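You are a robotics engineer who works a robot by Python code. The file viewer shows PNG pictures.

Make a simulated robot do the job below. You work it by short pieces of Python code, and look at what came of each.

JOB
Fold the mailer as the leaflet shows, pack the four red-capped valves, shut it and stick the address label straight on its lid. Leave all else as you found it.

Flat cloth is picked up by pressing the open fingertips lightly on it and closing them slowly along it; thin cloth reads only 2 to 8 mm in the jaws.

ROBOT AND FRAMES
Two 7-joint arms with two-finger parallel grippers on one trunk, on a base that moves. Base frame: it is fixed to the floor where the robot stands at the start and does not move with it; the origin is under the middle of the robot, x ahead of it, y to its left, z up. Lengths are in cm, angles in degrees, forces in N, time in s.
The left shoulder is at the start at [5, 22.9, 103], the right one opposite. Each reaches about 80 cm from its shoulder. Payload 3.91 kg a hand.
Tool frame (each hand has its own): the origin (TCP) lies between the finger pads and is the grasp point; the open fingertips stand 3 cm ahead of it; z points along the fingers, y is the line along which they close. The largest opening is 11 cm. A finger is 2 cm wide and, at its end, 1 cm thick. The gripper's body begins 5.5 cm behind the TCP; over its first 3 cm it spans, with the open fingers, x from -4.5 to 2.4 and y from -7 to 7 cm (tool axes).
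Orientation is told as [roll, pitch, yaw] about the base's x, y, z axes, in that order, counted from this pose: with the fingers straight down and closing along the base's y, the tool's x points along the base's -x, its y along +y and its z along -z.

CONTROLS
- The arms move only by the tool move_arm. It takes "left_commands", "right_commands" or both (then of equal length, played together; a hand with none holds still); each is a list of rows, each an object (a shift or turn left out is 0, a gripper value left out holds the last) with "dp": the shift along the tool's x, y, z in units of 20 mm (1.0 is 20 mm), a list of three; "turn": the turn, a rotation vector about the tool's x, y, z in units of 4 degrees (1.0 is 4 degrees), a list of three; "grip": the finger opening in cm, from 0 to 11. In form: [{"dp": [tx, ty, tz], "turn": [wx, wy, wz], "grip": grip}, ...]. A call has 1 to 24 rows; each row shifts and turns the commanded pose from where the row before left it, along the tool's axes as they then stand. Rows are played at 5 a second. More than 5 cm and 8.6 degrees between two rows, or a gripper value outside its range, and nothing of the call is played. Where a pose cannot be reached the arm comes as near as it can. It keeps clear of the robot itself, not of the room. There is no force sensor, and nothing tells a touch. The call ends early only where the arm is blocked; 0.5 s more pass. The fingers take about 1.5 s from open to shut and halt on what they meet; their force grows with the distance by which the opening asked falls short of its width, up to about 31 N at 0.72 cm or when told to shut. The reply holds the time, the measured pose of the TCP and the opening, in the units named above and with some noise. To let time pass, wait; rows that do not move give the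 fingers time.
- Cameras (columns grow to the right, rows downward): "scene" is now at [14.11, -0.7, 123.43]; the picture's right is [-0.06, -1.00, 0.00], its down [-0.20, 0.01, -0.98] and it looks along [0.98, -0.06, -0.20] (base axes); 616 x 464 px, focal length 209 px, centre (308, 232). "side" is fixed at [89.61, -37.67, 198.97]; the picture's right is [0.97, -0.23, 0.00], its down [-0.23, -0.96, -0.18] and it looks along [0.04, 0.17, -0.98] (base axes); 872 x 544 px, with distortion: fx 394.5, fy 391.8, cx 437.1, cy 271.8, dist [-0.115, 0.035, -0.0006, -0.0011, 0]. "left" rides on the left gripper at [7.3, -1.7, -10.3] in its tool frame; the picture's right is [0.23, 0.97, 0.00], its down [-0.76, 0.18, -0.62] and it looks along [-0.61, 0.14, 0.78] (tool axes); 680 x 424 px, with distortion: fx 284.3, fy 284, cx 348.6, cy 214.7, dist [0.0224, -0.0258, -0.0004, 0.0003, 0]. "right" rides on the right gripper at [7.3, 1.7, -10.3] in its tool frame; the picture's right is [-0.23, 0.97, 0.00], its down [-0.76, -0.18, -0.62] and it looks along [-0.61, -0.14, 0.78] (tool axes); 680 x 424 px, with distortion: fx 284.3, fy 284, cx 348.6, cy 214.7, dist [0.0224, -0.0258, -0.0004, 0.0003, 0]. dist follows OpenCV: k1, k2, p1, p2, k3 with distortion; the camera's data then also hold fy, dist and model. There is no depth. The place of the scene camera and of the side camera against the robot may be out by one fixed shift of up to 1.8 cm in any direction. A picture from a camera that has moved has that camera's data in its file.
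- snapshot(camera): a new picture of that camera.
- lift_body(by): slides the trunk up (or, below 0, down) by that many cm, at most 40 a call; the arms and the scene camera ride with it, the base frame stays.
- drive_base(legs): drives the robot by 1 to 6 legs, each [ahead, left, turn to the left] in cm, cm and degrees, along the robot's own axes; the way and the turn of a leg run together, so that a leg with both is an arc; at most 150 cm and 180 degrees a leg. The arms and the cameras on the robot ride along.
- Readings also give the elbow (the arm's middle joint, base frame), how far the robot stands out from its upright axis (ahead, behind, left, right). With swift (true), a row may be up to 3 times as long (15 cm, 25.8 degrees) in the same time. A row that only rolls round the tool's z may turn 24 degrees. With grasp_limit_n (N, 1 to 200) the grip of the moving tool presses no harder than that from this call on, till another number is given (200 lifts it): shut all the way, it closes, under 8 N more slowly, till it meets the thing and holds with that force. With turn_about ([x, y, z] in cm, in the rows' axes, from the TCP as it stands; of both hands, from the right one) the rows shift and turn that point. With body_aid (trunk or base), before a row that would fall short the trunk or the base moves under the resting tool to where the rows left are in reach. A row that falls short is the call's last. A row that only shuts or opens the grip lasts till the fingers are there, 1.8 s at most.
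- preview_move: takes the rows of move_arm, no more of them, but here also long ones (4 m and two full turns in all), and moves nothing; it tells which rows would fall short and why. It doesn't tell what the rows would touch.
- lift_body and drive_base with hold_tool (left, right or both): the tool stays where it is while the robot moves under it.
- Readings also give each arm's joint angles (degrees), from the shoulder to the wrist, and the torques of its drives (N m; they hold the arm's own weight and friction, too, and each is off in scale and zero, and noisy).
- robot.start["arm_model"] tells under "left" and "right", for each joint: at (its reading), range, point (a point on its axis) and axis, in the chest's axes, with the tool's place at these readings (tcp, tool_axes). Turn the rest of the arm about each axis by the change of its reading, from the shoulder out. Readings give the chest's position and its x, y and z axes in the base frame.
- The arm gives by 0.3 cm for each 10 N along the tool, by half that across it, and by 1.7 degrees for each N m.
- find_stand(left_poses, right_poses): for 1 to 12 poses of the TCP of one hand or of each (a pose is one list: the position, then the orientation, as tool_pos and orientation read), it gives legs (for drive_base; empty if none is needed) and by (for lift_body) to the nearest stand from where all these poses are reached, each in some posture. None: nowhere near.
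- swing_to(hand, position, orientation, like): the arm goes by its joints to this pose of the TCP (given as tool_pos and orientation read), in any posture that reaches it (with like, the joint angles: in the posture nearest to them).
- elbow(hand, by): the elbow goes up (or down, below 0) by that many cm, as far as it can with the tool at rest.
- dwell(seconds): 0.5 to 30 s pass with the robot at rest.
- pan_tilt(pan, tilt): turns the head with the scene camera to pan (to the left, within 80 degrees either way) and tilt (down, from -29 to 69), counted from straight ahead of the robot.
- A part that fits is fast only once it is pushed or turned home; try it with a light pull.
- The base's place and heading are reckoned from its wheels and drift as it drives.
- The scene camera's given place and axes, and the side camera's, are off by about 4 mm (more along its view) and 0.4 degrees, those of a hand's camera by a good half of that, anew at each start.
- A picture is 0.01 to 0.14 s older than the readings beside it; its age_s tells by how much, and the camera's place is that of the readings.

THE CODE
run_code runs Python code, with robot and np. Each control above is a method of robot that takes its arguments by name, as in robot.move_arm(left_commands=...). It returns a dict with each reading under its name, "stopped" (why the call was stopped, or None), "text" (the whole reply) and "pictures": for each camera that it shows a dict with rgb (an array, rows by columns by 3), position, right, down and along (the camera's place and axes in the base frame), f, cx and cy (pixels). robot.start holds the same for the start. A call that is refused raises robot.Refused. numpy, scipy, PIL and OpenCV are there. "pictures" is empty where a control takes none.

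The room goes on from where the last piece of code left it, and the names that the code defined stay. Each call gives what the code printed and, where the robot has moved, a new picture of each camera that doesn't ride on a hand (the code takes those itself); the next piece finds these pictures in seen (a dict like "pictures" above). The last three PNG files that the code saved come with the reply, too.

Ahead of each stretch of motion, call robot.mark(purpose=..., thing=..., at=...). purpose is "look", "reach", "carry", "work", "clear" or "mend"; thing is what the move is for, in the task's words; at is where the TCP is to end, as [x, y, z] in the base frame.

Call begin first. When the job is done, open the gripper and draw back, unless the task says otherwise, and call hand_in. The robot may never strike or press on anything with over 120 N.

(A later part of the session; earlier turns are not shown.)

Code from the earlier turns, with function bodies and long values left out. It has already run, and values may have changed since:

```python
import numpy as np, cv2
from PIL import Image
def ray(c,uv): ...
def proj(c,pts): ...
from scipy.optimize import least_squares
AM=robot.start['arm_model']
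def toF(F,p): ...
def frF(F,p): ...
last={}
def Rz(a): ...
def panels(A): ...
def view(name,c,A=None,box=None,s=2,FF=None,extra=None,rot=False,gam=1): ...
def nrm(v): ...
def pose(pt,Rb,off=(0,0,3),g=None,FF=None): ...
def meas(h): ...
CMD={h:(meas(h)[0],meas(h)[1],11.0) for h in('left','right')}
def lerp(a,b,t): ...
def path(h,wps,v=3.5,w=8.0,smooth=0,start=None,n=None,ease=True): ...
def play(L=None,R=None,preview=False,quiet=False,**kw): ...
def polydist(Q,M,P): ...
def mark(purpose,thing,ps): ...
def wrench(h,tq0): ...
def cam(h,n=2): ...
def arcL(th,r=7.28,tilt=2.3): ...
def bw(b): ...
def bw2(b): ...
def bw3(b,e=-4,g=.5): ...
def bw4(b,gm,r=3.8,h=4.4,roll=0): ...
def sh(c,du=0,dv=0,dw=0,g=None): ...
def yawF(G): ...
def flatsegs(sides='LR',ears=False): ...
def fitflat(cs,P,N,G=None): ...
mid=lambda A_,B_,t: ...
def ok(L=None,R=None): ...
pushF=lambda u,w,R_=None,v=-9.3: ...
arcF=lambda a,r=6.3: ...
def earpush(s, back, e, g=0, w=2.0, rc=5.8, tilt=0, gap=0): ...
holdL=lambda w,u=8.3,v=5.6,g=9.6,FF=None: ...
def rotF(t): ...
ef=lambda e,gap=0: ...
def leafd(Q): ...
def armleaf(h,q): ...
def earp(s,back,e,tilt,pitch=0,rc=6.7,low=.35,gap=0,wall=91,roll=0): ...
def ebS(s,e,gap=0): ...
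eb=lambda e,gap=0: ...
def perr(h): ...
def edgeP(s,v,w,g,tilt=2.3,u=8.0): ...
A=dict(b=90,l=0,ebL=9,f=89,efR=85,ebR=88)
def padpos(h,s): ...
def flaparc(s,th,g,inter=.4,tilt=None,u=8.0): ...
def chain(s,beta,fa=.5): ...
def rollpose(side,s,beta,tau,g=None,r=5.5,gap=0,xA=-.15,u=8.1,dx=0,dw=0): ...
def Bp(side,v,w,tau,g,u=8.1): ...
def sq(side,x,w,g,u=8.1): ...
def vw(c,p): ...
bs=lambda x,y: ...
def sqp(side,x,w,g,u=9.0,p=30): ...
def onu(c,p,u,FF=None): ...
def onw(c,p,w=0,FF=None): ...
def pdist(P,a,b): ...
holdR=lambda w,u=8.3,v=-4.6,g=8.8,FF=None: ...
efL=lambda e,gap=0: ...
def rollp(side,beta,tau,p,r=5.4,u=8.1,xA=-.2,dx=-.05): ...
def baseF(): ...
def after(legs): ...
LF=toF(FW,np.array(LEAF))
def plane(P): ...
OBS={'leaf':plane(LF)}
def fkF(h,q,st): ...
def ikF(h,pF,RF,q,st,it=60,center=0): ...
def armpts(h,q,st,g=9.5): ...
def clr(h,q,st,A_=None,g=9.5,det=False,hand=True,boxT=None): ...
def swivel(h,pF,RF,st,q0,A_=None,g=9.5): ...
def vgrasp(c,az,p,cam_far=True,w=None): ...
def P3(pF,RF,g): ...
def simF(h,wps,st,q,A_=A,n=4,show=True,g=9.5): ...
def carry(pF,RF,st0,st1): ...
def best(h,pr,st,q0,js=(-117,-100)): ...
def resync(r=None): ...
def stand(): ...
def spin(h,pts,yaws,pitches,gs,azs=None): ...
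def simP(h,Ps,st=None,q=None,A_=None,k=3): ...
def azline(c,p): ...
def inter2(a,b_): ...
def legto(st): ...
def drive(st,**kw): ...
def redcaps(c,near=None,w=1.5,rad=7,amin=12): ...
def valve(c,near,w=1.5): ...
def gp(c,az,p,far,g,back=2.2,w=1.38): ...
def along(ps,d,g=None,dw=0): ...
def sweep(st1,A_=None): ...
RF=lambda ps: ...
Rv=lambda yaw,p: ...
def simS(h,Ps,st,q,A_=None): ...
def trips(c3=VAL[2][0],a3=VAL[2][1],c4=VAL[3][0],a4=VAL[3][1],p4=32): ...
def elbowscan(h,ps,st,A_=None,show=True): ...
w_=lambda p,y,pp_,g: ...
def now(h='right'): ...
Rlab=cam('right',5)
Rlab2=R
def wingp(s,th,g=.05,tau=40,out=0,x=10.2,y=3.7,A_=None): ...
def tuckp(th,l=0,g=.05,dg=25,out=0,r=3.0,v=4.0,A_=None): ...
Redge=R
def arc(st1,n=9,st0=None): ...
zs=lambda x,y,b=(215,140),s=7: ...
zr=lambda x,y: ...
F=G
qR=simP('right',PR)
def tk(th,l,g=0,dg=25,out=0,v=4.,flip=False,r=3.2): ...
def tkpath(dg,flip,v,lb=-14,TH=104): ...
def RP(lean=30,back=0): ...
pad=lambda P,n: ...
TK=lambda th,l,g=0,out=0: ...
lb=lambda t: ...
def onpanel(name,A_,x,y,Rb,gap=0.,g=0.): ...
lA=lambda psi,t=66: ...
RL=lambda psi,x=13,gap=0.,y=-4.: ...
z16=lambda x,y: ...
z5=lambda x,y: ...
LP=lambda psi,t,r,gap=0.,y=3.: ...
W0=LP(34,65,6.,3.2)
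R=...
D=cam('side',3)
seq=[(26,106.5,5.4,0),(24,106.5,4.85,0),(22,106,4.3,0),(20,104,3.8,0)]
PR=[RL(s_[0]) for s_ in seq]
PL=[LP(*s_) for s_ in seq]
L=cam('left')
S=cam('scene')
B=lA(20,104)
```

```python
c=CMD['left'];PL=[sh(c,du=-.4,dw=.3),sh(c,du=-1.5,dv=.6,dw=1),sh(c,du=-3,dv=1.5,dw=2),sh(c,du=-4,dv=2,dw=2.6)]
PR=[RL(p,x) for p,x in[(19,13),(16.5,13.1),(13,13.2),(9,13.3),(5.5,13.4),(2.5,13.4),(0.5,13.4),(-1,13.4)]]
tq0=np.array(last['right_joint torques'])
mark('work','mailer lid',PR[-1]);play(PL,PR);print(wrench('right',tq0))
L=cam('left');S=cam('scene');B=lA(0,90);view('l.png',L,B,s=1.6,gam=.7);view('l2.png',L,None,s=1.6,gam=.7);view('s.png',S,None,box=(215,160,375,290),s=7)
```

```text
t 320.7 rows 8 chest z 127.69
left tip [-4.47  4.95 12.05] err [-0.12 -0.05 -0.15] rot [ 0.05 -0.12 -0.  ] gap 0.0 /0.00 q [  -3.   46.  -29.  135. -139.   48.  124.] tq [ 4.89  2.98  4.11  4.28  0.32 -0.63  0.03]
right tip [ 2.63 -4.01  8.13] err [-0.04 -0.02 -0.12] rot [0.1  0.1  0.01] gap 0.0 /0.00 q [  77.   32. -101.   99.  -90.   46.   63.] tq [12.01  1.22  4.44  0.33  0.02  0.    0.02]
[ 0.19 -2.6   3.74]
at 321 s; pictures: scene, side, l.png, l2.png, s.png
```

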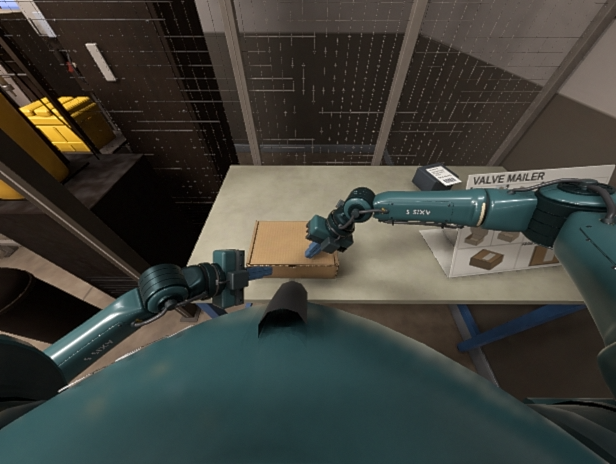

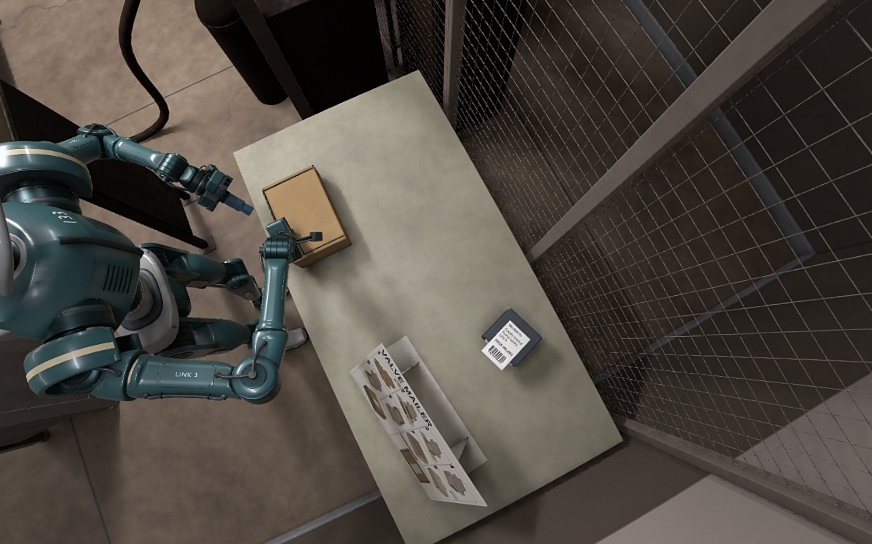

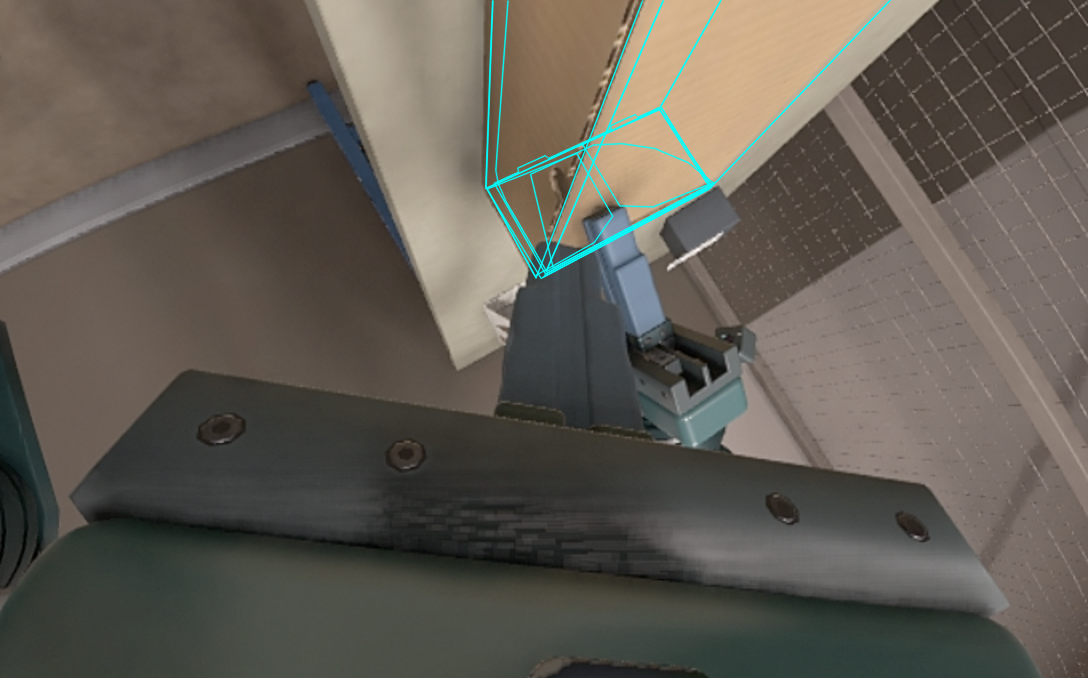

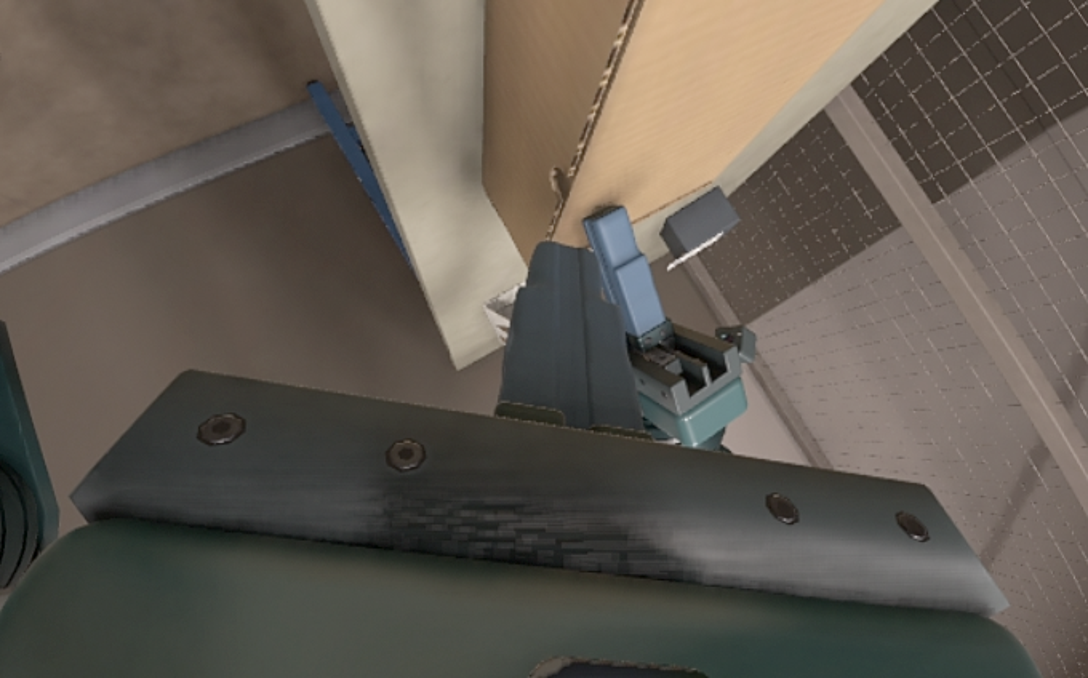

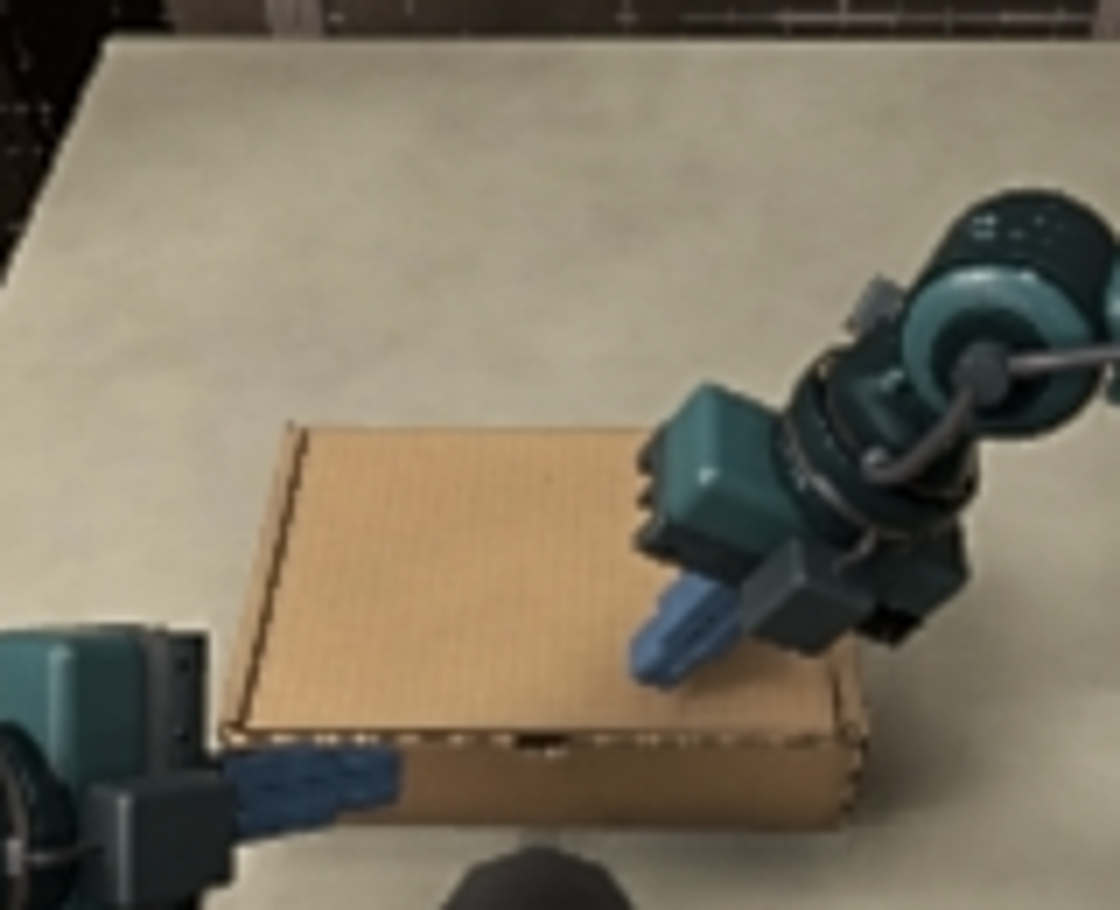

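```python
Ledge=cam('left',5);Snow=cam('scene',5);Dnow=cam('side',6)
def crop(c,pF,half=45,s=6,gam=.7,extra=None,rot=False):
    x,y=proj(c,frF(F,np.array(pF,float)))[0];x,y=int(x),int(y);H,W=c['rgb'].shape[:2]
    x0=min(max(x-half,0),W-2*half);y0=min(max(y-half,0),H-2*half);b=(x0,y0,x0+2*half,y0+2*half)
    return view(None,c,None,box=b,s=s,gam=gam,extra=extra,rot=rot),b
ims=[]
for n,c in[('Ledge',Ledge),('Redge',Redge),('Rlab',Rlab),('Rlab2',Rlab2),('Snow',Snow),('Dnow',Dnow)]:
    im,b=crop(c,(44,-58,6),45,6);ims.append(im);print(n,b,toF(F,c['position']).round(1))
Image.fromarray(np.concatenate([np.concatenate(ims[:3],1),np.concatenate(ims[3:],1)],0)).save('a.png')
for f_ in(87.5,85.5,83.5):
    P=panels({**A,'f':f_})['front'][1];print(f_,proj(Ledge,frF(F,np.array([P[2]*t+P[3]*(1-t) for t in(.6,.75,.85)])))*1.6)
```

```text
Ledge (390, 107, 480, 197) [-9.2 18.8 14.9]
Redge (36, 318, 126, 408) [ 0.4 -2.9 10.3]
Rlab (270, 141, 360, 231) [ 27.  -39.8  30.2]
Rlab2 (60, 256, 150, 346) [-0.6 -3.5 20.9]
Snow (393, 130, 483, 220) [-30.   -4.8  57.2]
Dnow (460, 297, 550, 387) [ 27.3 -50.2 114.6]
87.5 [[580.43 159.5 ]
 [605.19  94.98]
 [629.42  31.99]]
85.5 [[574.72 161.75]
 [598.21  97.5 ]
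 [621.25  34.63]]
83.5 [[568.85 163.82]
 [591.04  99.79]
 [612.83  37.02]]
at 321 s; pictures: a.png
```

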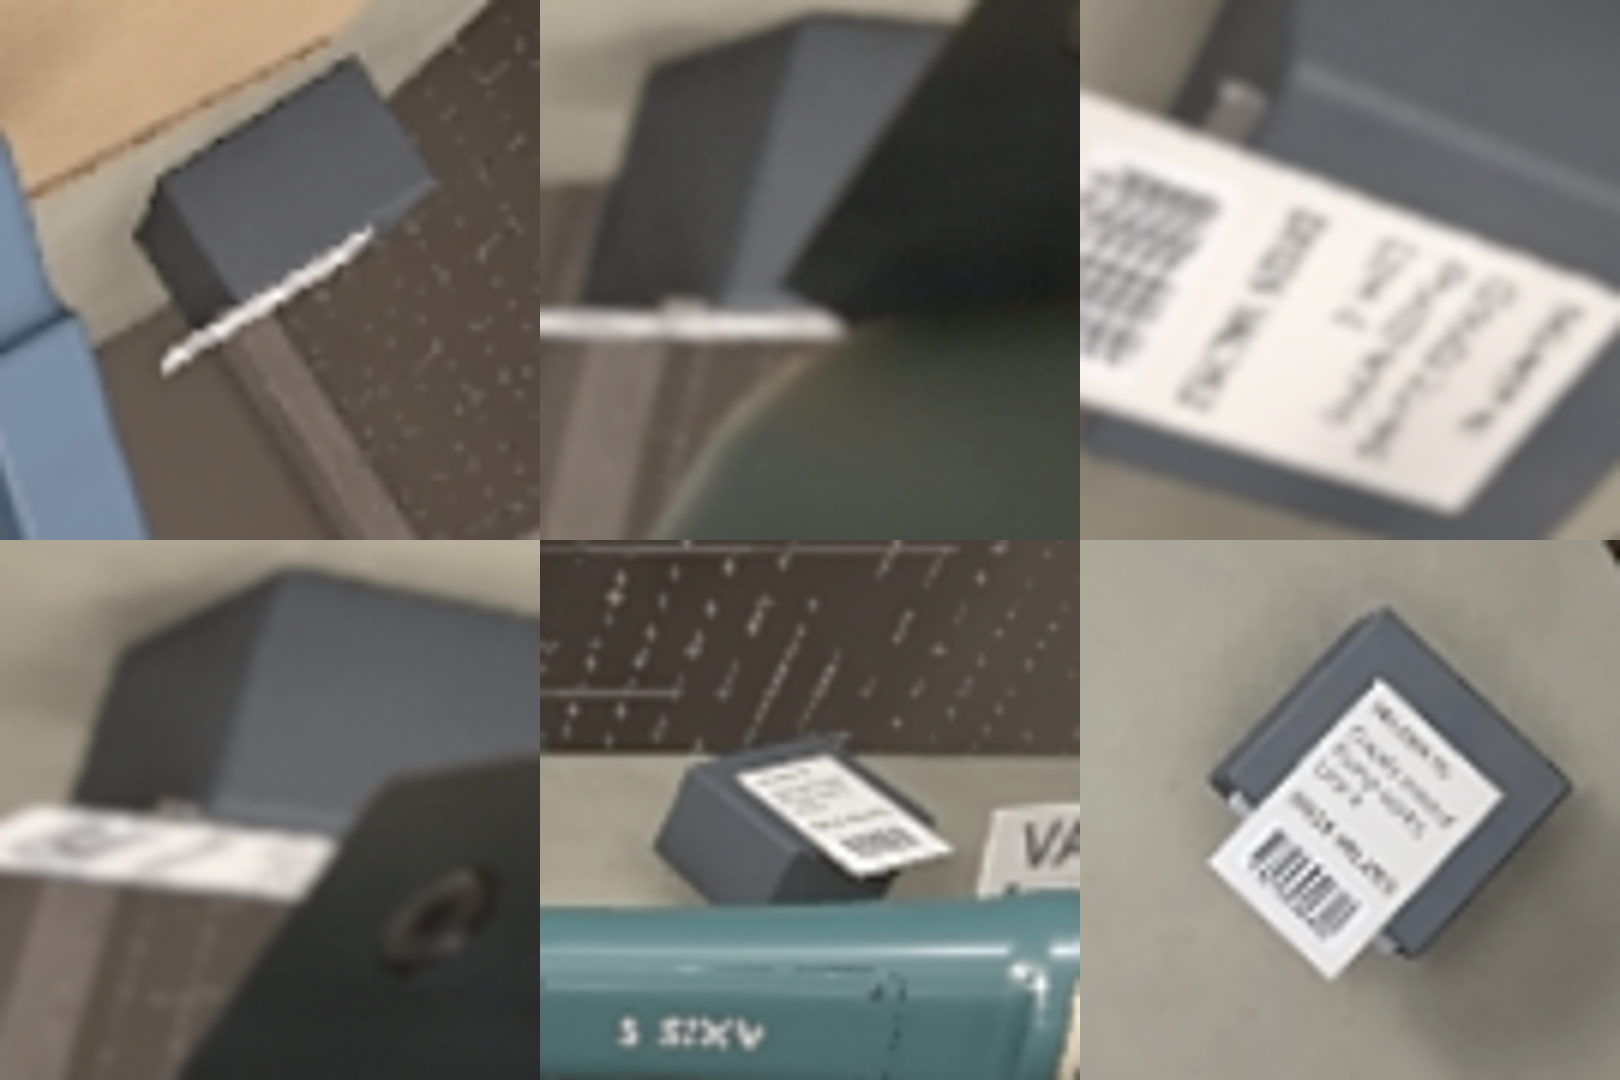

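```python
def labc(x):  # centre u,v,w, yaw, length, width -> far-left, far-right, near-right, near-left
    return np.array([[a*x[4]/2,b*x[5]/2,0] for a,b in((1,1),(1,-1),(-1,-1),(-1,1))])@Rz(x[3]).T+x[:3]
oS=[zs(x-540,y-540,(393,130),6) for x,y in[(737,772),(826,753),(953,850),(857,877)]]
oD=[zs(x-1080,y-540,(460,297),6) for x,y in[(1379,679),(1505,794),(1332,979),(1207,861)]]
oL={0:zs(372,228,(390,107),6),3:zs(167,358,(390,107),6),2:zs(163,375,(390,107),6)}
def res(x):
    P=frF(F,labc(x));r=list((proj(Snow,P)-oS).ravel())+list((proj(Dnow,P+[x[6],x[7],0])-oD).ravel())+[x[6]/2,x[7]/2]
    for i,uv in oL.items(): r+=list(proj(Ledge,P[i])[0]-uv)
    return r
s_=least_squares(res,[43,-58,8,20,11.4,7.6,0,0]);print(s_.x.round(2),s_.fun.round(1));LAB=s_.x[:6].copy();print(labc(LAB).round(1))
bD=[zs(x-1080,y-540,(460,297),6) for x,y in[(1384,612),(1575,789),(1408,959),(1215,781)]]
BL=np.array([onw(Dnow,p,LAB[2]) for p in bD])-F[1].T@[s_.x[6],s_.x[7],0];print(BL.round(1),((BL-LAB[:3])@Rz(LAB[3])).round(1))
bar=np.array([onw(Dnow,zs(x-1080,y-540,(460,297),6),LAB[2]) for x,y in[(1228,800),(1385,952)]])-F[1].T@[s_.x[6],s_.x[7],0];print(((bar-LAB[:3])@Rz(LAB[3])).round(1))
print(OBS['leaf'][1].round(1),OBS['disp'][1].round(1))
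view('s.png',Snow,None,box=(400,150,616,300),s=6,extra=[frF(F,OBS['leaf'][1]),frF(F,labc(LAB))])
```

```text
[ 42.76 -58.65   7.11  20.88  11.43   7.65   0.71   0.5 ] [ 0.3  1.3  0.1  0.9  0.   0.1  0.6 -0.2 -0.1 -0.2 -0.4 -0.1  0.2  0.2  0.2  0.2  0.4  0.3  1.2  0.   1.1 -0.5 -0.7  0.7]
[[ 46.7 -53.    7.1]
 [ 49.5 -60.2   7.1]
 [ 38.8 -64.3   7.1]
 [ 36.1 -57.1   7.1]]
[[ 48.3 -50.5   7.1]
 [ 52.5 -61.5   7.1]
 [ 42.2 -64.9   7.1]
 [ 38.  -54.    7.1]] [[ 8.1  5.7  0. ]
 [ 8.1 -6.1  0. ]
 [-2.7 -5.6  0. ]
 [-2.8  6.1  0. ]]
[[-3.1  5.1  0. ]
 [-3.2 -4.7  0. ]]
[[ 15.3 -45.4  26. ]
 [ 20.6 -87.2  25.9]
 [  5.7 -89.4  -0.5]
 [  0.3 -47.5  -0.1]] [[ 48.4 -51.2   7. ]
 [ 52.3 -62.2   7. ]
 [ 42.2 -65.8   7. ]
 [ 38.1 -55.    7. ]]
at 321 s; pictures: s.png
```

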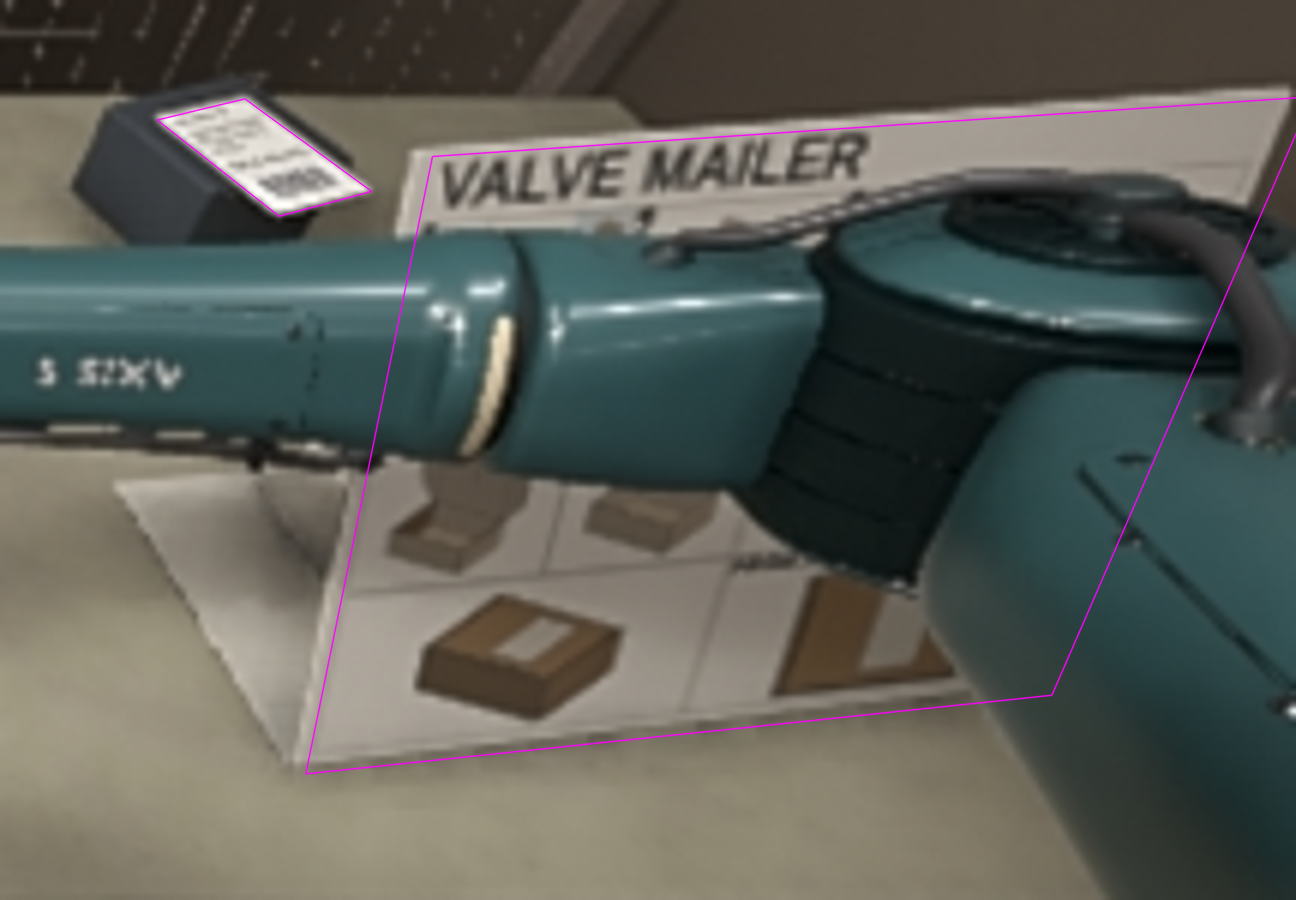

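```python
view('d.png',Dnow,None,box=(335,325,505,515),s=6,gam=.7,extra=[frF(F,OBS[k][1]+[1.4,1.4,0]) for k in('gusL','gusR')]+[frF(F,LF)])
print(OBS['gusL'][1].round(1),OBS['gusR'][1].round(1))
print(AM['left']['P'].round(1),AM['left'].keys())
view('l.png',Ledge,None,box=(280,160,360,240),s=8,gam=.7)
```

```text
[[  1.4 -55.5  -0.2]
 [ 20.  -53.    0. ]
 [ 11.8 -54.   18.1]] [[  4.7 -81.4  -0.4]
 [ 23.4 -78.7   0. ]
 [ 15.1 -79.9  18. ]]
[[ 5.  16.5  0. ]
 [ 5.  22.9  0. ]
 [13.4 24.9  3.3]
 [33.4 27.8 11.6]
 [39.1 21.  15.8]
 [47.9  4.4 23.8]
 [47.9  4.4 18.3]] dict_keys(['at', 'range', 'point', 'axis', 'slides', 'tcp', 'tool_axes', 'A', 'P', 'q0', 'rg', 'Rt'])
at 321 s; pictures: d.png, l.png
```

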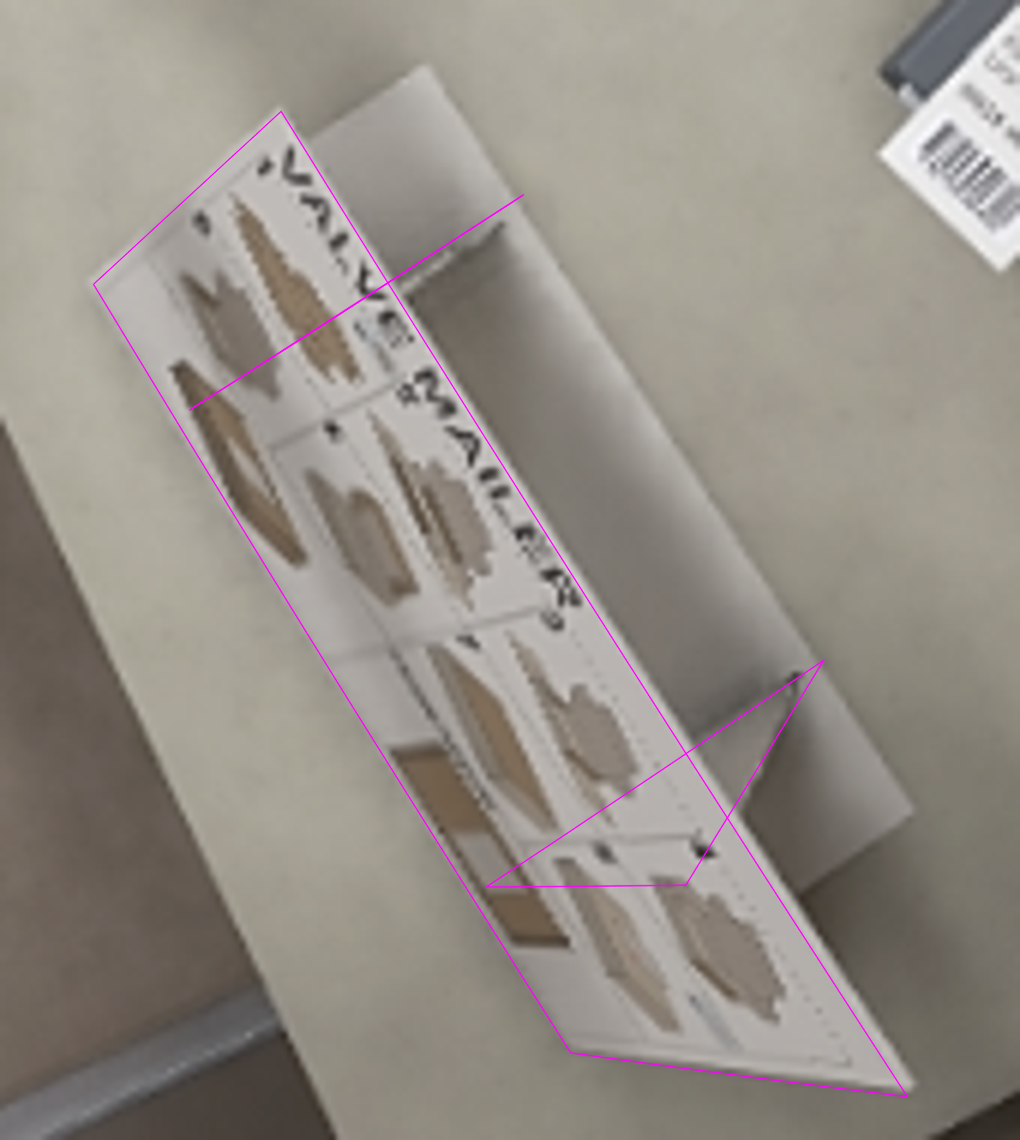

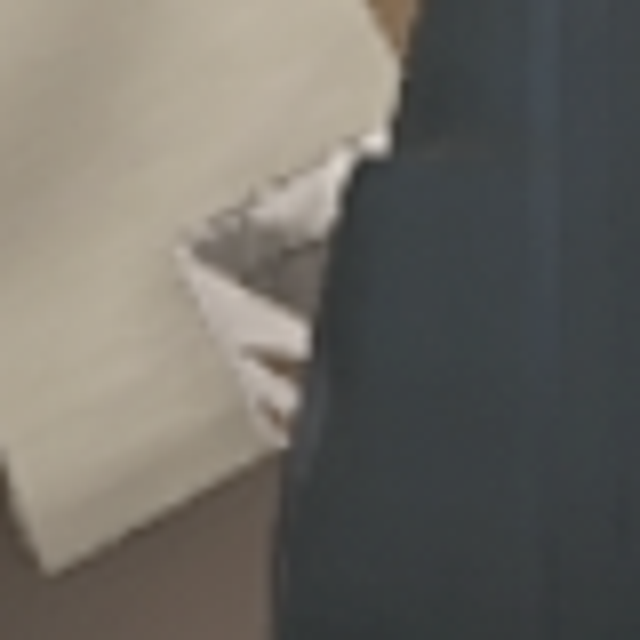

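```python
def mkobs(P):
    P=np.array(P,float);x=nrm(P[1]-P[0]);z=nrm(np.cross(x,P[2]-P[0]));M=np.eye(4);M[:3,:3]=np.stack([x,np.cross(z,x),z],1);M[:3,3]=P[0];return M,P
OBS0=dict(OBS)
for k,d in(('leaf',(.7,1.,0)),('gusL',(.4,.3,0)),('gusR',(.4,.3,0))):
    M,P=OBS0[k];M=M.copy();M[:3,3]+=d;OBS[k]=(M,P+d)
M,P=OBS0['disp'];M=M.copy();d=BL.mean(0)-P.mean(0);M[:3,3]+=d;OBS['disp']=(M,P+d)
AC=lA(-1.5,92)
def labR(gam,yaw): 
    a=np.radians(yaw-gam);z=np.array([np.cos(a),np.sin(a),0]);y=np.array([0,0,1.]);return np.stack([np.cross(y,z),y,z],1)
def pinch(gam=45,g=0.,out=0.,xt=-4.55,yt=1.8,dw=0,LB=None):
    LB=LAB if LB is None else LB;Rb=labR(gam,LB[3]);return pose(LB[:3]+Rz(LB[3])@[xt,yt,dw]-out*Rb[:,2],Rb,(0,0,3),float(g))
def scan(h,ps,st,q0,j3s):
    pF,Rf=toF(F,ps[0]),RF(ps);q,e=ikF(h,pF,Rf,np.array(q0,float),st,80,8);out=[]
    if e>.2: return out
    for j3 in j3s:
        qq=q.copy();rg=AM[h]['rg'].copy()
        try:
            for j in np.linspace(q[2],j3,4)[1:]:
                qq[2]=j;AM[h]['rg'][2]=[j-2.01,j+2.01];qq,e=ikF(h,pF,Rf,qq,st,25)
        finally: AM[h]['rg'][:]=rg
        if e<.15: out.append(qq)
    return out
def cl2(h,q,st,g=2):
    P,r,H=armpts(h,q,st,g);Q=np.r_[P,H];rr=np.r_[r,np.zeros(len(H))]
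    o={n:(polydist(Q,*OBS[n])-rr).min() for n in('leaf','gusL')}
    m=P[:,0]>-6-r;o['table']=(P[m,2]-r[m]+.2).min()
    d=np.maximum(np.abs(Q-[8,0,4])-[8.6,12.7,4.1],0);o['box']=(np.linalg.norm(d,axis=1)-rr).min()
    return {k:round(float(v),1) for k,v in o.items()}
for gam in(45,52):
  for st in[(-31,-25,-35,32),(-30,-35,-30,42),(-30,-35,-30,34),(-31,-45,-20,42),(-31,-45,-20,35),(-30,-55,0,42),(-30,-45,-40,42)]:
    print(gam,st)
    for q in scan('left',pinch(gam),st,[40,30,-50,70,-130,40,120],(-90,-65,-40)):
        print('    ',q.round().astype(int),fkF('left',q,st)[2][3].round(),cl2('left',q,st))
```

```text
45 (-31, -25, -35, 32)
45 (-30, -35, -30, 42)
     [ 52  12 -90  48 -49 -55  38] [  9. -26.  23.] {'leaf': 2.5, 'gusL': -1.5, 'table': 2.3, 'box': 13.2}
     [ 42  10 -65  48 -67 -47  30] [  6. -25.  19.] {'leaf': 2.4, 'gusL': -1.5, 'table': 2.3, 'box': 10.3}
     [ 33   4 -40  48 -88 -36  27] [  2. -26.  17.] {'leaf': 1.7, 'gusL': -1.5, 'table': 2.3, 'box': 9.6}
45 (-30, -35, -30, 34)
     [ 59  21 -90  68 -37 -60  24] [ 12. -22.  19.] {'leaf': 4.5, 'gusL': -1.5, 'table': 2.3, 'box': 7.7}
     [ 45  18 -65  68 -50 -50  12] [  8. -22.  13.] {'leaf': 4.5, 'gusL': -1.5, 'table': 2.3, 'box': 3.9}
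     [ 33   9 -40  68 -63 -38   0] [  3. -24.   9.] {'leaf': 3.6, 'gusL': -1.5, 'table': 2.3, 'box': 4.4}
45 (-31, -45, -20, 42)
     [ 51  16 -90  54 -56 -49  41] [  6. -27.  23.] {'leaf': 1.5, 'gusL': -1.5, 'table': 2.3, 'box': 14.0}
     [ 40  14 -65  54 -73 -39  34] [  2. -27.  19.] {'leaf': 1.3, 'gusL': -1.5, 'table': 2.3, 'box': 11.4}
     [ 30   6 -40  54 -94 -27  32] [ -2. -29.  16.] {'leaf': 0.4, 'gusL': -1.5, 'table': 2.3, 'box': 11.6}
45 (-31, -45, -20, 35)
45 (-30, -55, 0, 42)
     [ 51   4 -90  44 -77 -36  55] [ -1. -32.  22.] {'leaf': -0.9, 'gusL': -1.5, 'table': 2.3, 'box': 17.6}
     [  42    2  -65   44 -100  -26   55] [ -4. -33.  19.] {'leaf': -1.3, 'gusL': -1.5, 'table': 2.3, 'box': 16.9}
     [  34   -4  -40   44 -138  -18   68] [ -7. -36.  17.] {'leaf': -2.1, 'gusL': -1.5, 'table': 2.3, 'box': 19.0}
45 (-30, -45, -40, 42)
     [ 45  44 -90  79 -48 -67  39] [ 14. -26.  25.] {'leaf': 3.4, 'gusL': -1.5, 'table': 2.3, 'box': 15.2}
     [ 29  42 -65  79 -58 -57  31] [ 10. -24.  21.] {'leaf': 3.4, 'gusL': -1.5, 'table': 2.3, 'box': 10.9}
     [ 16  33 -40  79 -70 -45  23] [  5. -24.  17.] {'leaf': 2.9, 'gusL': -1.5, 'table': 2.3, 'box': 7.9}
52 (-31, -25, -35, 32)
     [ 63  14 -90  53 -36 -50  27] [ 11. -20.  18.] {'leaf': 6.1, 'gusL': 1.1, 'table': 2.3, 'box': 6.1}
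     [ 52  11 -65  53 -50 -42  15] [  9. -20.  14.] {'leaf': 6.1, 'gusL': 1.1, 'table': 2.3, 'box': 2.6}
     [ 43   4 -40  53 -66 -32   5] [  5. -21.  10.] {'leaf': 5.7, 'gusL': 1.1, 'table': 2.3, 'box': 2.1}
52 (-30, -35, -30, 42)
     [ 51  16 -90  51 -55 -49  42] [  9. -24.  23.] {'leaf': 4.6, 'gusL': 1.1, 'table': 2.3, 'box': 12.1}
     [ 41  14 -65  51 -72 -40  35] [  6. -23.  20.] {'leaf': 4.6, 'gusL': 1.1, 'table': 2.3, 'box': 8.9}
     [ 32   7 -40  51 -94 -29  33] [  2. -24.  17.] {'leaf': 3.9, 'gusL': 1.1, 'table': 2.3, 'box': 7.8}
52 (-30, -35, -30, 34)
     [ 58  25 -90  70 -41 -52  28] [ 12. -20.  19.] {'leaf': 6.2, 'gusL': 1.1, 'table': 2.3, 'box': 6.7}
     [ 44  22 -65  70 -52 -42  15] [  9. -20.  14.] {'leaf': 6.2, 'gusL': 1.1, 'table': 2.3, 'box': 2.4}
     [ 32  13 -40  70 -61 -30   1] [  4. -21.   9.] {'leaf': 5.6, 'gusL': 1.1, 'table': 2.3, 'box': 2.3}
52 (-31, -45, -20, 42)
     [ 51  19 -90  55 -65 -43  48] [  6. -25.  23.] {'leaf': 3.4, 'gusL': 1.1, 'table': 2.3, 'box': 13.2}
     [ 40  17 -65  55 -82 -32  43] [  2. -25.  19.] {'leaf': 3.3, 'gusL': 1.1, 'table': 2.3, 'box': 10.4}
     [  30   10  -40   55 -106  -20   45] [ -2. -27.  16.] {'leaf': 2.4, 'gusL': 1.1, 'table': 2.3, 'box': 10.2}
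52 (-31, -45, -20, 35)
52 (-30, -55, 0, 42)
     [ 52   6 -90  42 -92 -32  70] [ -1. -31.  23.] {'leaf': 0.8, 'gusL': 1.1, 'table': 2.3, 'box': 17.0}
     [  43    4  -65   42 -122  -23   76] [ -4. -32.  20.] {'leaf': 0.5, 'gusL': 1.1, 'table': 2.3, 'box': 16.2}
52 (-30, -45, -40, 42)
     [ 44  47 -90  80 -55 -60  44] [ 14. -24.  26.] {'leaf': 5.0, 'gusL': 1.1, 'table': 2.3, 'box': 14.8}
     [ 29  45 -65  80 -64 -50  37] [ 11. -23.  22.] {'leaf': 5.2, 'gusL': 1.1, 'table': 2.3, 'box': 10.6}
     [ 15  37 -40  80 -75 -38  30] [  6. -22.  18.] {'leaf': 4.8, 'gusL': 1.1, 'table': 2.3, 'box': 7.2}
at 321 s; pictures: none, as the robot has not moved
```

```python
p,R_,g=meas('left')
for px in[(188,370),(930,485),(70,495),(1008,605)]:
    o,d=ray(Ledge,z16(*px));o=R_.T@(o-p);d=R_.T@d;print('z=-5.5:',(o+d*(-5.5-o[2])/d[2]).round(2),' x=2.4:',(o+d*(2.4-o[0])/d[0]).round(2))
st0=stand();pp_,RR_,ps_=fkF('left',last['left_joint angles'],st0);print('tcp-wrist',np.linalg.norm(pp_-ps_[5]))
GAM=49;XT=-4.7;YT=2.4
for stL in[(-31,-36,-30,42.3),(-30,-38,-35,42.3),(-30,-42,-35,42.3)]:
    print(stL)
    for nm,ps in(('pinch',pinch(GAM,0,0,XT,YT)),('pre',pinch(GAM,3,0,XT,YT+8)),('high',pinch(GAM,3,0,XT,YT+12,dw=11))):
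        for q in scan('left',ps,stL,[42,14,-65,55,-70,-42,33],(-80,-55)):
            print('  ',nm,q.round().astype(int),fkF('left',q,stL)[2][3].round(),cl2('left',q,stL))
```

```text
z=-5.5: [ 2.24 -5.61 -5.5 ]  x=2.4: [ 2.4  -5.49 -5.64]
z=-5.5: [ 2.28  5.67 -5.5 ]  x=2.4: [ 2.4  5.5 -5.6]
z=-5.5: [-1.46 -8.51 -5.5 ]  x=2.4: [ 2.4  -5.53 -7.48]
z=-5.5: [-1.48 11.18 -5.5 ]  x=2.4: [ 2.4   5.4  -7.49]
tcp-wrist 19.000003107337697
(-31, -36, -30, 42.3)
   pinch [ 47  17 -80  52 -60 -48  38] [  7. -24.  22.] {'leaf': 3.7, 'gusL': 0.4, 'table': 2.3, 'box': 11.2}
   pinch [ 37  12 -55  52 -78 -38  32] [  4. -24.  18.] {'leaf': 3.4, 'gusL': 0.4, 'table': 2.3, 'box': 8.7}
   pre [ 41  32 -80  73 -59 -54  34] [  8. -15.  22.] {'leaf': 5.3, 'gusL': 5.2, 'table': 2.3, 'box': 7.4}
   pre [ 27  27 -55  73 -71 -41  27] [  3. -15.  18.] {'leaf': 5.3, 'gusL': 5.2, 'table': 2.3, 'box': 3.2}
   high [ 47  48 -80 101 -43 -58  19] [10. -8. 27.] {'leaf': 3.7, 'gusL': 10.5, 'table': 13.3, 'box': 12.3}
   high [ 29  42 -55 101 -47 -48   6] [ 5. -8. 22.] {'leaf': 3.7, 'gusL': 10.5, 'table': 13.3, 'box': 7.3}
(-30, -38, -35, 42.3)
   pinch [ 44  28 -80  65 -56 -54  35] [ 10. -23.  22.] {'leaf': 4.5, 'gusL': 0.4, 'table': 2.3, 'box': 10.7}
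   pinch [ 31  24 -55  65 -70 -43  28] [  6. -22.  18.] {'leaf': 4.3, 'gusL': 0.4, 'table': 2.3, 'box': 7.3}
   pre [ 37  41 -80  82 -57 -59  35] [ 10. -15.  23.] {'leaf': 5.3, 'gusL': 5.2, 'table': 2.3, 'box': 8.6}
   pre [ 22  36 -55  82 -68 -48  27] [  6. -14.  19.] {'leaf': 5.3, 'gusL': 5.2, 'table': 2.3, 'box': 4.2}
   high [ 43  58 -80 108 -44 -63  23] [12. -9. 29.] {'leaf': 3.7, 'gusL': 10.5, 'table': 13.3, 'box': 13.6}
   high [ 24  53 -55 108 -47 -54  13] [ 8. -8. 25.] {'leaf': 3.7, 'gusL': 10.5, 'table': 13.3, 'box': 10.1}
(-30, -42, -35, 42.3)
   pinch [ 41  35 -80  72 -57 -55  36] [ 11. -23.  23.] {'leaf': 4.4, 'gusL': 0.4, 'table': 2.3, 'box': 11.3}
   pinch [ 28  30 -55  72 -69 -44  29] [  6. -22.  18.] {'leaf': 4.3, 'gusL': 0.4, 'table': 2.3, 'box': 7.7}
   pre [ 35  47 -80  86 -59 -60  38] [ 10. -16.  24.] {'leaf': 5.3, 'gusL': 5.2, 'table': 2.3, 'box': 9.9}
   pre [ 19  43 -55  86 -69 -48  31] [  6. -15.  20.] {'leaf': 5.3, 'gusL': 5.2, 'table': 2.3, 'box': 5.7}
   high [ 41  65 -80 112 -47 -62  27] [ 11. -10.  31.] {'leaf': 3.7, 'gusL': 10.5, 'table': 13.3, 'box': 14.8}
   high [ 21  61 -55 112 -49 -54  19] [ 8. -9. 27.] {'leaf': 3.7, 'gusL': 10.5, 'table': 13.3, 'box': 12.2}
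at 321 s; pictures: none, as the robot has not moved
```

```python
stL=(-30.5,-37.5,-34,stand()[3]);st0=stand()
HI=pinch(GAM,3,0,XT,YT+13,dw=8.5)
qH=scan('left',HI,stL,[42,14,-65,55,-70,-42,33],(-70,))[0];print(qH.round(),fkF('left',qH,stL)[2][3].round(),cl2('left',qH,stL))
pf,Rf=carry(toF(F,HI[0]),RF(HI),stL,st0);HI0=P3(pf,Rf,0.);print('left target now',pf.round(1))
q0=np.array(last['left_joint angles'],float)
for t in np.linspace(0,1,8):
    q=q0*(1-t)+qH*t;p_,R_,_=fkF('left',q,st0);print('  ',(p_+3*R_[:,2]).round(1),cl2('left',q,st0))
c=CMD['right'];RPK=pose(np.array([-7,-25,19.]),RP(20),(0,0,3),0.)
PR=path('right',[sh(c,dw=4),sh(lerp(c,RPK,.5),dw=4),RPK],smooth=1)
qR=simP('right',PR,A_=AC)
for st in arc(stL): print(np.round(st[:3]),cl2('left',qH,st),cl2('right',qR,st),clr('right',qR,st),fkF('right',qR,st)[0].round())
ok(R=PR)
```

```text
[ 33.  54. -70. 104. -50. -58.  22.] [ 9. -8. 26.] {'leaf': 5.0, 'gusL': 10.5, 'table': 10.8, 'box': 10.6}
left target now [13.4 24.7 15.6]
Traceback (most recent call last):
  File "code170", line 7, in <module>
    q=q0*(1-t)+qH*t;p_,R_,_=fkF('left',q,st0);print('  ',(p_+3*R_[:,2]).round(1),cl2('left',q,st0))
                                                                                 ~~~^^^^^^^^^^^^^^
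  File "code168", line 26, in cl2
    m=P[:,0]>-6-r;o['table']=(P[m,2]-r[m]+.2).min()
                             ~~~~~~~~~~~~~~~~~~~~^^
ValueError: zero-size array to reduction operation minimum which has no identity
at 321 s; pictures: none, as the robot has not moved
```

```python
def cl2(h,q,st,g=2):
    P,r,H=armpts(h,q,st,g);Q=np.r_[P,H];rr=np.r_[r,np.zeros(len(H))]
    o={n:(polydist(Q,*OBS[n])-rr).min() for n in('leaf','gusL')}
    m=P[:,0]>-6-r;o['table']=(P[m,2]-r[m]+.2).min() if m.any() else 99
    d=np.maximum(np.abs(Q-[8,0,4])-[8.6,12.7,4.1],0);o['box']=(np.linalg.norm(d,axis=1)-rr).min()
    return {k:round(float(v),1) for k,v in o.items()}
for t in np.linspace(0,1,8):
    q=q0*(1-t)+qH*t;p_,R_,_=fkF('left',q,st0);print('  ',(p_+3*R_[:,2]).round(1),cl2('left',q,st0))
c=CMD['right'];RPK=pose(np.array([-7,-25,19.]),RP(20),(0,0,3),0.)
PR=path('right',[sh(c,dw=4),sh(lerp(c,RPK,.5),dw=4),RPK],smooth=1)
qR=simP('right',PR,A_=AC)
for st in arc(stL): print(np.round(st[:3]),cl2('left',qH,st),cl2('right',qR,st),clr('right',qR,st),fkF('right',qR,st)[0].round())
ok(R=PR)
```

```text
[-4.6  4.9 12. ] {'leaf': 51.4, 'gusL': 60.0, 'table': 99.0, 'box': 5.3}
   [-3.8  1.3 14.7] {'leaf': 48.1, 'gusL': 56.6, 'table': 99.0, 'box': 6.1}
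   [-1.7 -0.1 17.5] {'leaf': 46.4, 'gusL': 54.9, 'table': 16.5, 'box': 5.5}
   [ 1.8  0.9 19.7] {'leaf': 46.4, 'gusL': 55.0, 'table': 16.0, 'box': 5.1}
   [ 6.2  4.1 20.6] {'leaf': 48.5, 'gusL': 57.2, 'table': 14.3, 'box': 5.7}
   [10.8  9.4 20. ] {'leaf': 53.2, 'gusL': 62.0, 'table': 13.0, 'box': 5.0}
   [14.6 16.6 18.1] {'leaf': 59.6, 'gusL': 68.2, 'table': 11.8, 'box': 4.9}
   [16.3 25.2 15.6] {'leaf': 64.7, 'gusL': 73.3, 'table': 10.8, 'box': 8.5}
  r 2 [ 0.9 -9.3 16.9] [ 77.  41. -90. 109. -91.  59.  66.] e0.0 (6.8, 'lid') [-12. -45.  37.]
  r 5 [ -2.9 -17.3  20.4] [ 77.  57. -85. 122. -88.  67.  63.] e0.0 (11.4, 'lid') [-17. -51.  39.]
  r 8 [ -6.5 -25.   21.7] [ 76.  73. -81. 129. -84.  72.  55.] e0.0 (17.8, 'lid') [-25. -56.  40.]
  r 9 [ -7.  -26.   21.8] [ 75.  75. -80. 130. -84.  73.  54.] e0.0 (18.0, 'leaf') [-26. -56.  40.]
[-41.  -4.   1.] {'leaf': 64.7, 'gusL': 73.3, 'table': 10.8, 'box': 8.5} {'leaf': 18.0, 'gusL': 25.9, 'table': 30.2, 'box': 16.7} (17.8, 'leaf') [ -7. -26.  22.]
[-38.  -8.  -4.] {'leaf': 57.2, 'gusL': 65.7, 'table': 10.8, 'box': 2.1} {'leaf': 14.3, 'gusL': 20.7, 'table': 30.2, 'box': 21.2} (14.1, 'leaf') [ -6. -32.  22.]
[-36. -12.  -8.] {'leaf': 49.4, 'gusL': 57.8, 'table': 10.8, 'box': 1.8} {'leaf': 13.9, 'gusL': 17.2, 'table': 30.2, 'box': 26.6} (13.6, 'leaf') [ -6. -39.  22.]
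[-34. -16. -12.] {'leaf': 41.7, 'gusL': 49.9, 'table': 10.8, 'box': 1.8} {'leaf': 15.2, 'gusL': 16.2, 'table': 30.2, 'box': 32.4} (15.2, 'leaf') [ -7. -45.  22.]
[-33. -20. -17.] {'leaf': 33.9, 'gusL': 41.9, 'table': 10.8, 'box': 1.8} {'leaf': 16.0, 'gusL': 17.1, 'table': 30.2, 'box': 38.5} (16.0, 'leaf') [ -7. -51.  22.]
[-32. -24. -21.] {'leaf': 26.2, 'gusL': 33.9, 'table': 10.8, 'box': 2.5} {'leaf': 17.7, 'gusL': 17.4, 'table': 30.2, 'box': 44.5} (17.1, 'wall') [ -9. -57.  22.]
[-31. -29. -25.] {'leaf': 18.7, 'gusL': 25.9, 'table': 10.8, 'box': 5.5} {'leaf': 19.7, 'gusL': 20.1, 'table': 99.0, 'box': 50.5} (13.3, 'wall') [-11. -63.  22.]
[-31. -33. -30.] {'leaf': 11.9, 'gusL': 18.1, 'table': 10.8, 'box': 8.2} {'leaf': 22.2, 'gusL': 24.4, 'table': 99.0, 'box': 56.6} (9.7, 'wall') [-13. -69.  22.]
[-30. -38. -34.] {'leaf': 5.0, 'gusL': 10.5, 'table': 10.8, 'box': 10.6} {'leaf': 25.0, 'gusL': 29.6, 'table': 99.0, 'box': 60.7} (6.4, 'wall') [-15. -75.  22.]
every row is in reach
at 321 s; pictures: scene, side
```

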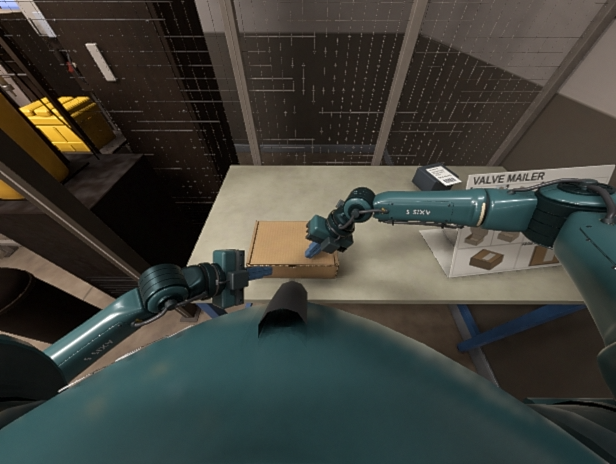

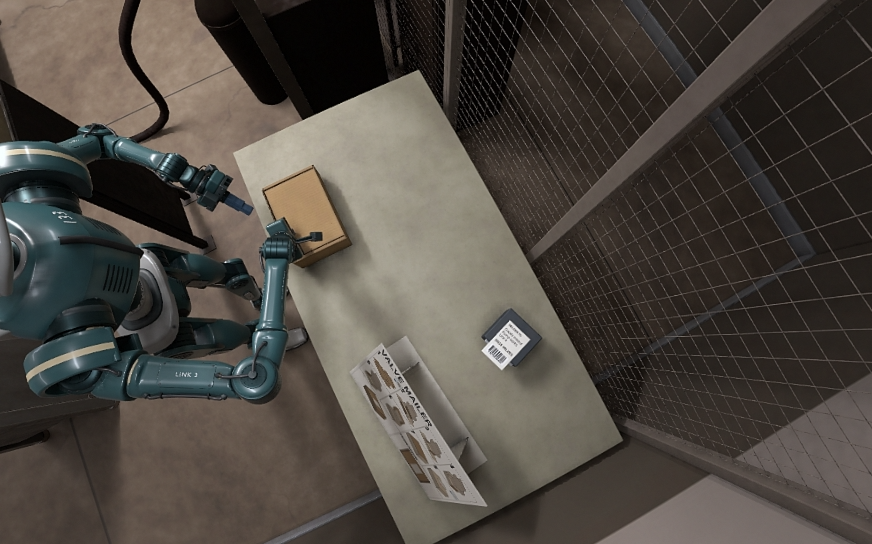

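```python
RPK=pose(np.array([-5,-18,18.]),RP(25),(0,0,3),0.)
PR=path('right',[sh(c,dw=4),sh(lerp(c,RPK,.5),dw=3.5),RPK],smooth=1)
mark('clear','mailer lid',RPK);play(R=PR);now('right')
L=cam('left');S=cam('scene',3);B=lA(0,90);view('l.png',L,B,s=1.6,gam=.7);view('s.png',S,None,box=(215,190,375,300),s=7)
a=view(None,Ledge,None,box=(290,0,600,200),s=2.5,gam=.7);b=view(None,L,None,box=(290,0,600,200),s=2.5,gam=.7);Image.fromarray(np.concatenate([a,b],1)).save('l2.png')
```

```text
t 322.7 rows 8 chest z 127.68
left tip [-4.48  4.92 12.03] err [-0.14 -0.08 -0.17] rot [ 0.05 -0.12 -0.  ] gap 0.0 /0.00 q [  -3.   47.  -30.  135. -139.   47.  124.] tq [ 4.86  2.73  3.73  4.47  0.24 -0.52  0.03]
right tip [ -5.01 -18.18  17.94] err [-0.01 -0.2  -0.07] rot [ 0.3   0.2  -0.19] gap 0.0 /0.00 q [  90.   63. -100.  127.  -83.   60.   60.] tq [ 9.19 -0.44  5.06 -0.04  0.29 -0.28  0.01]
elbow [-19.65 -53.37  42.34] {}
at 323 s; pictures: scene, side, l.png, s.png, l2.png
```

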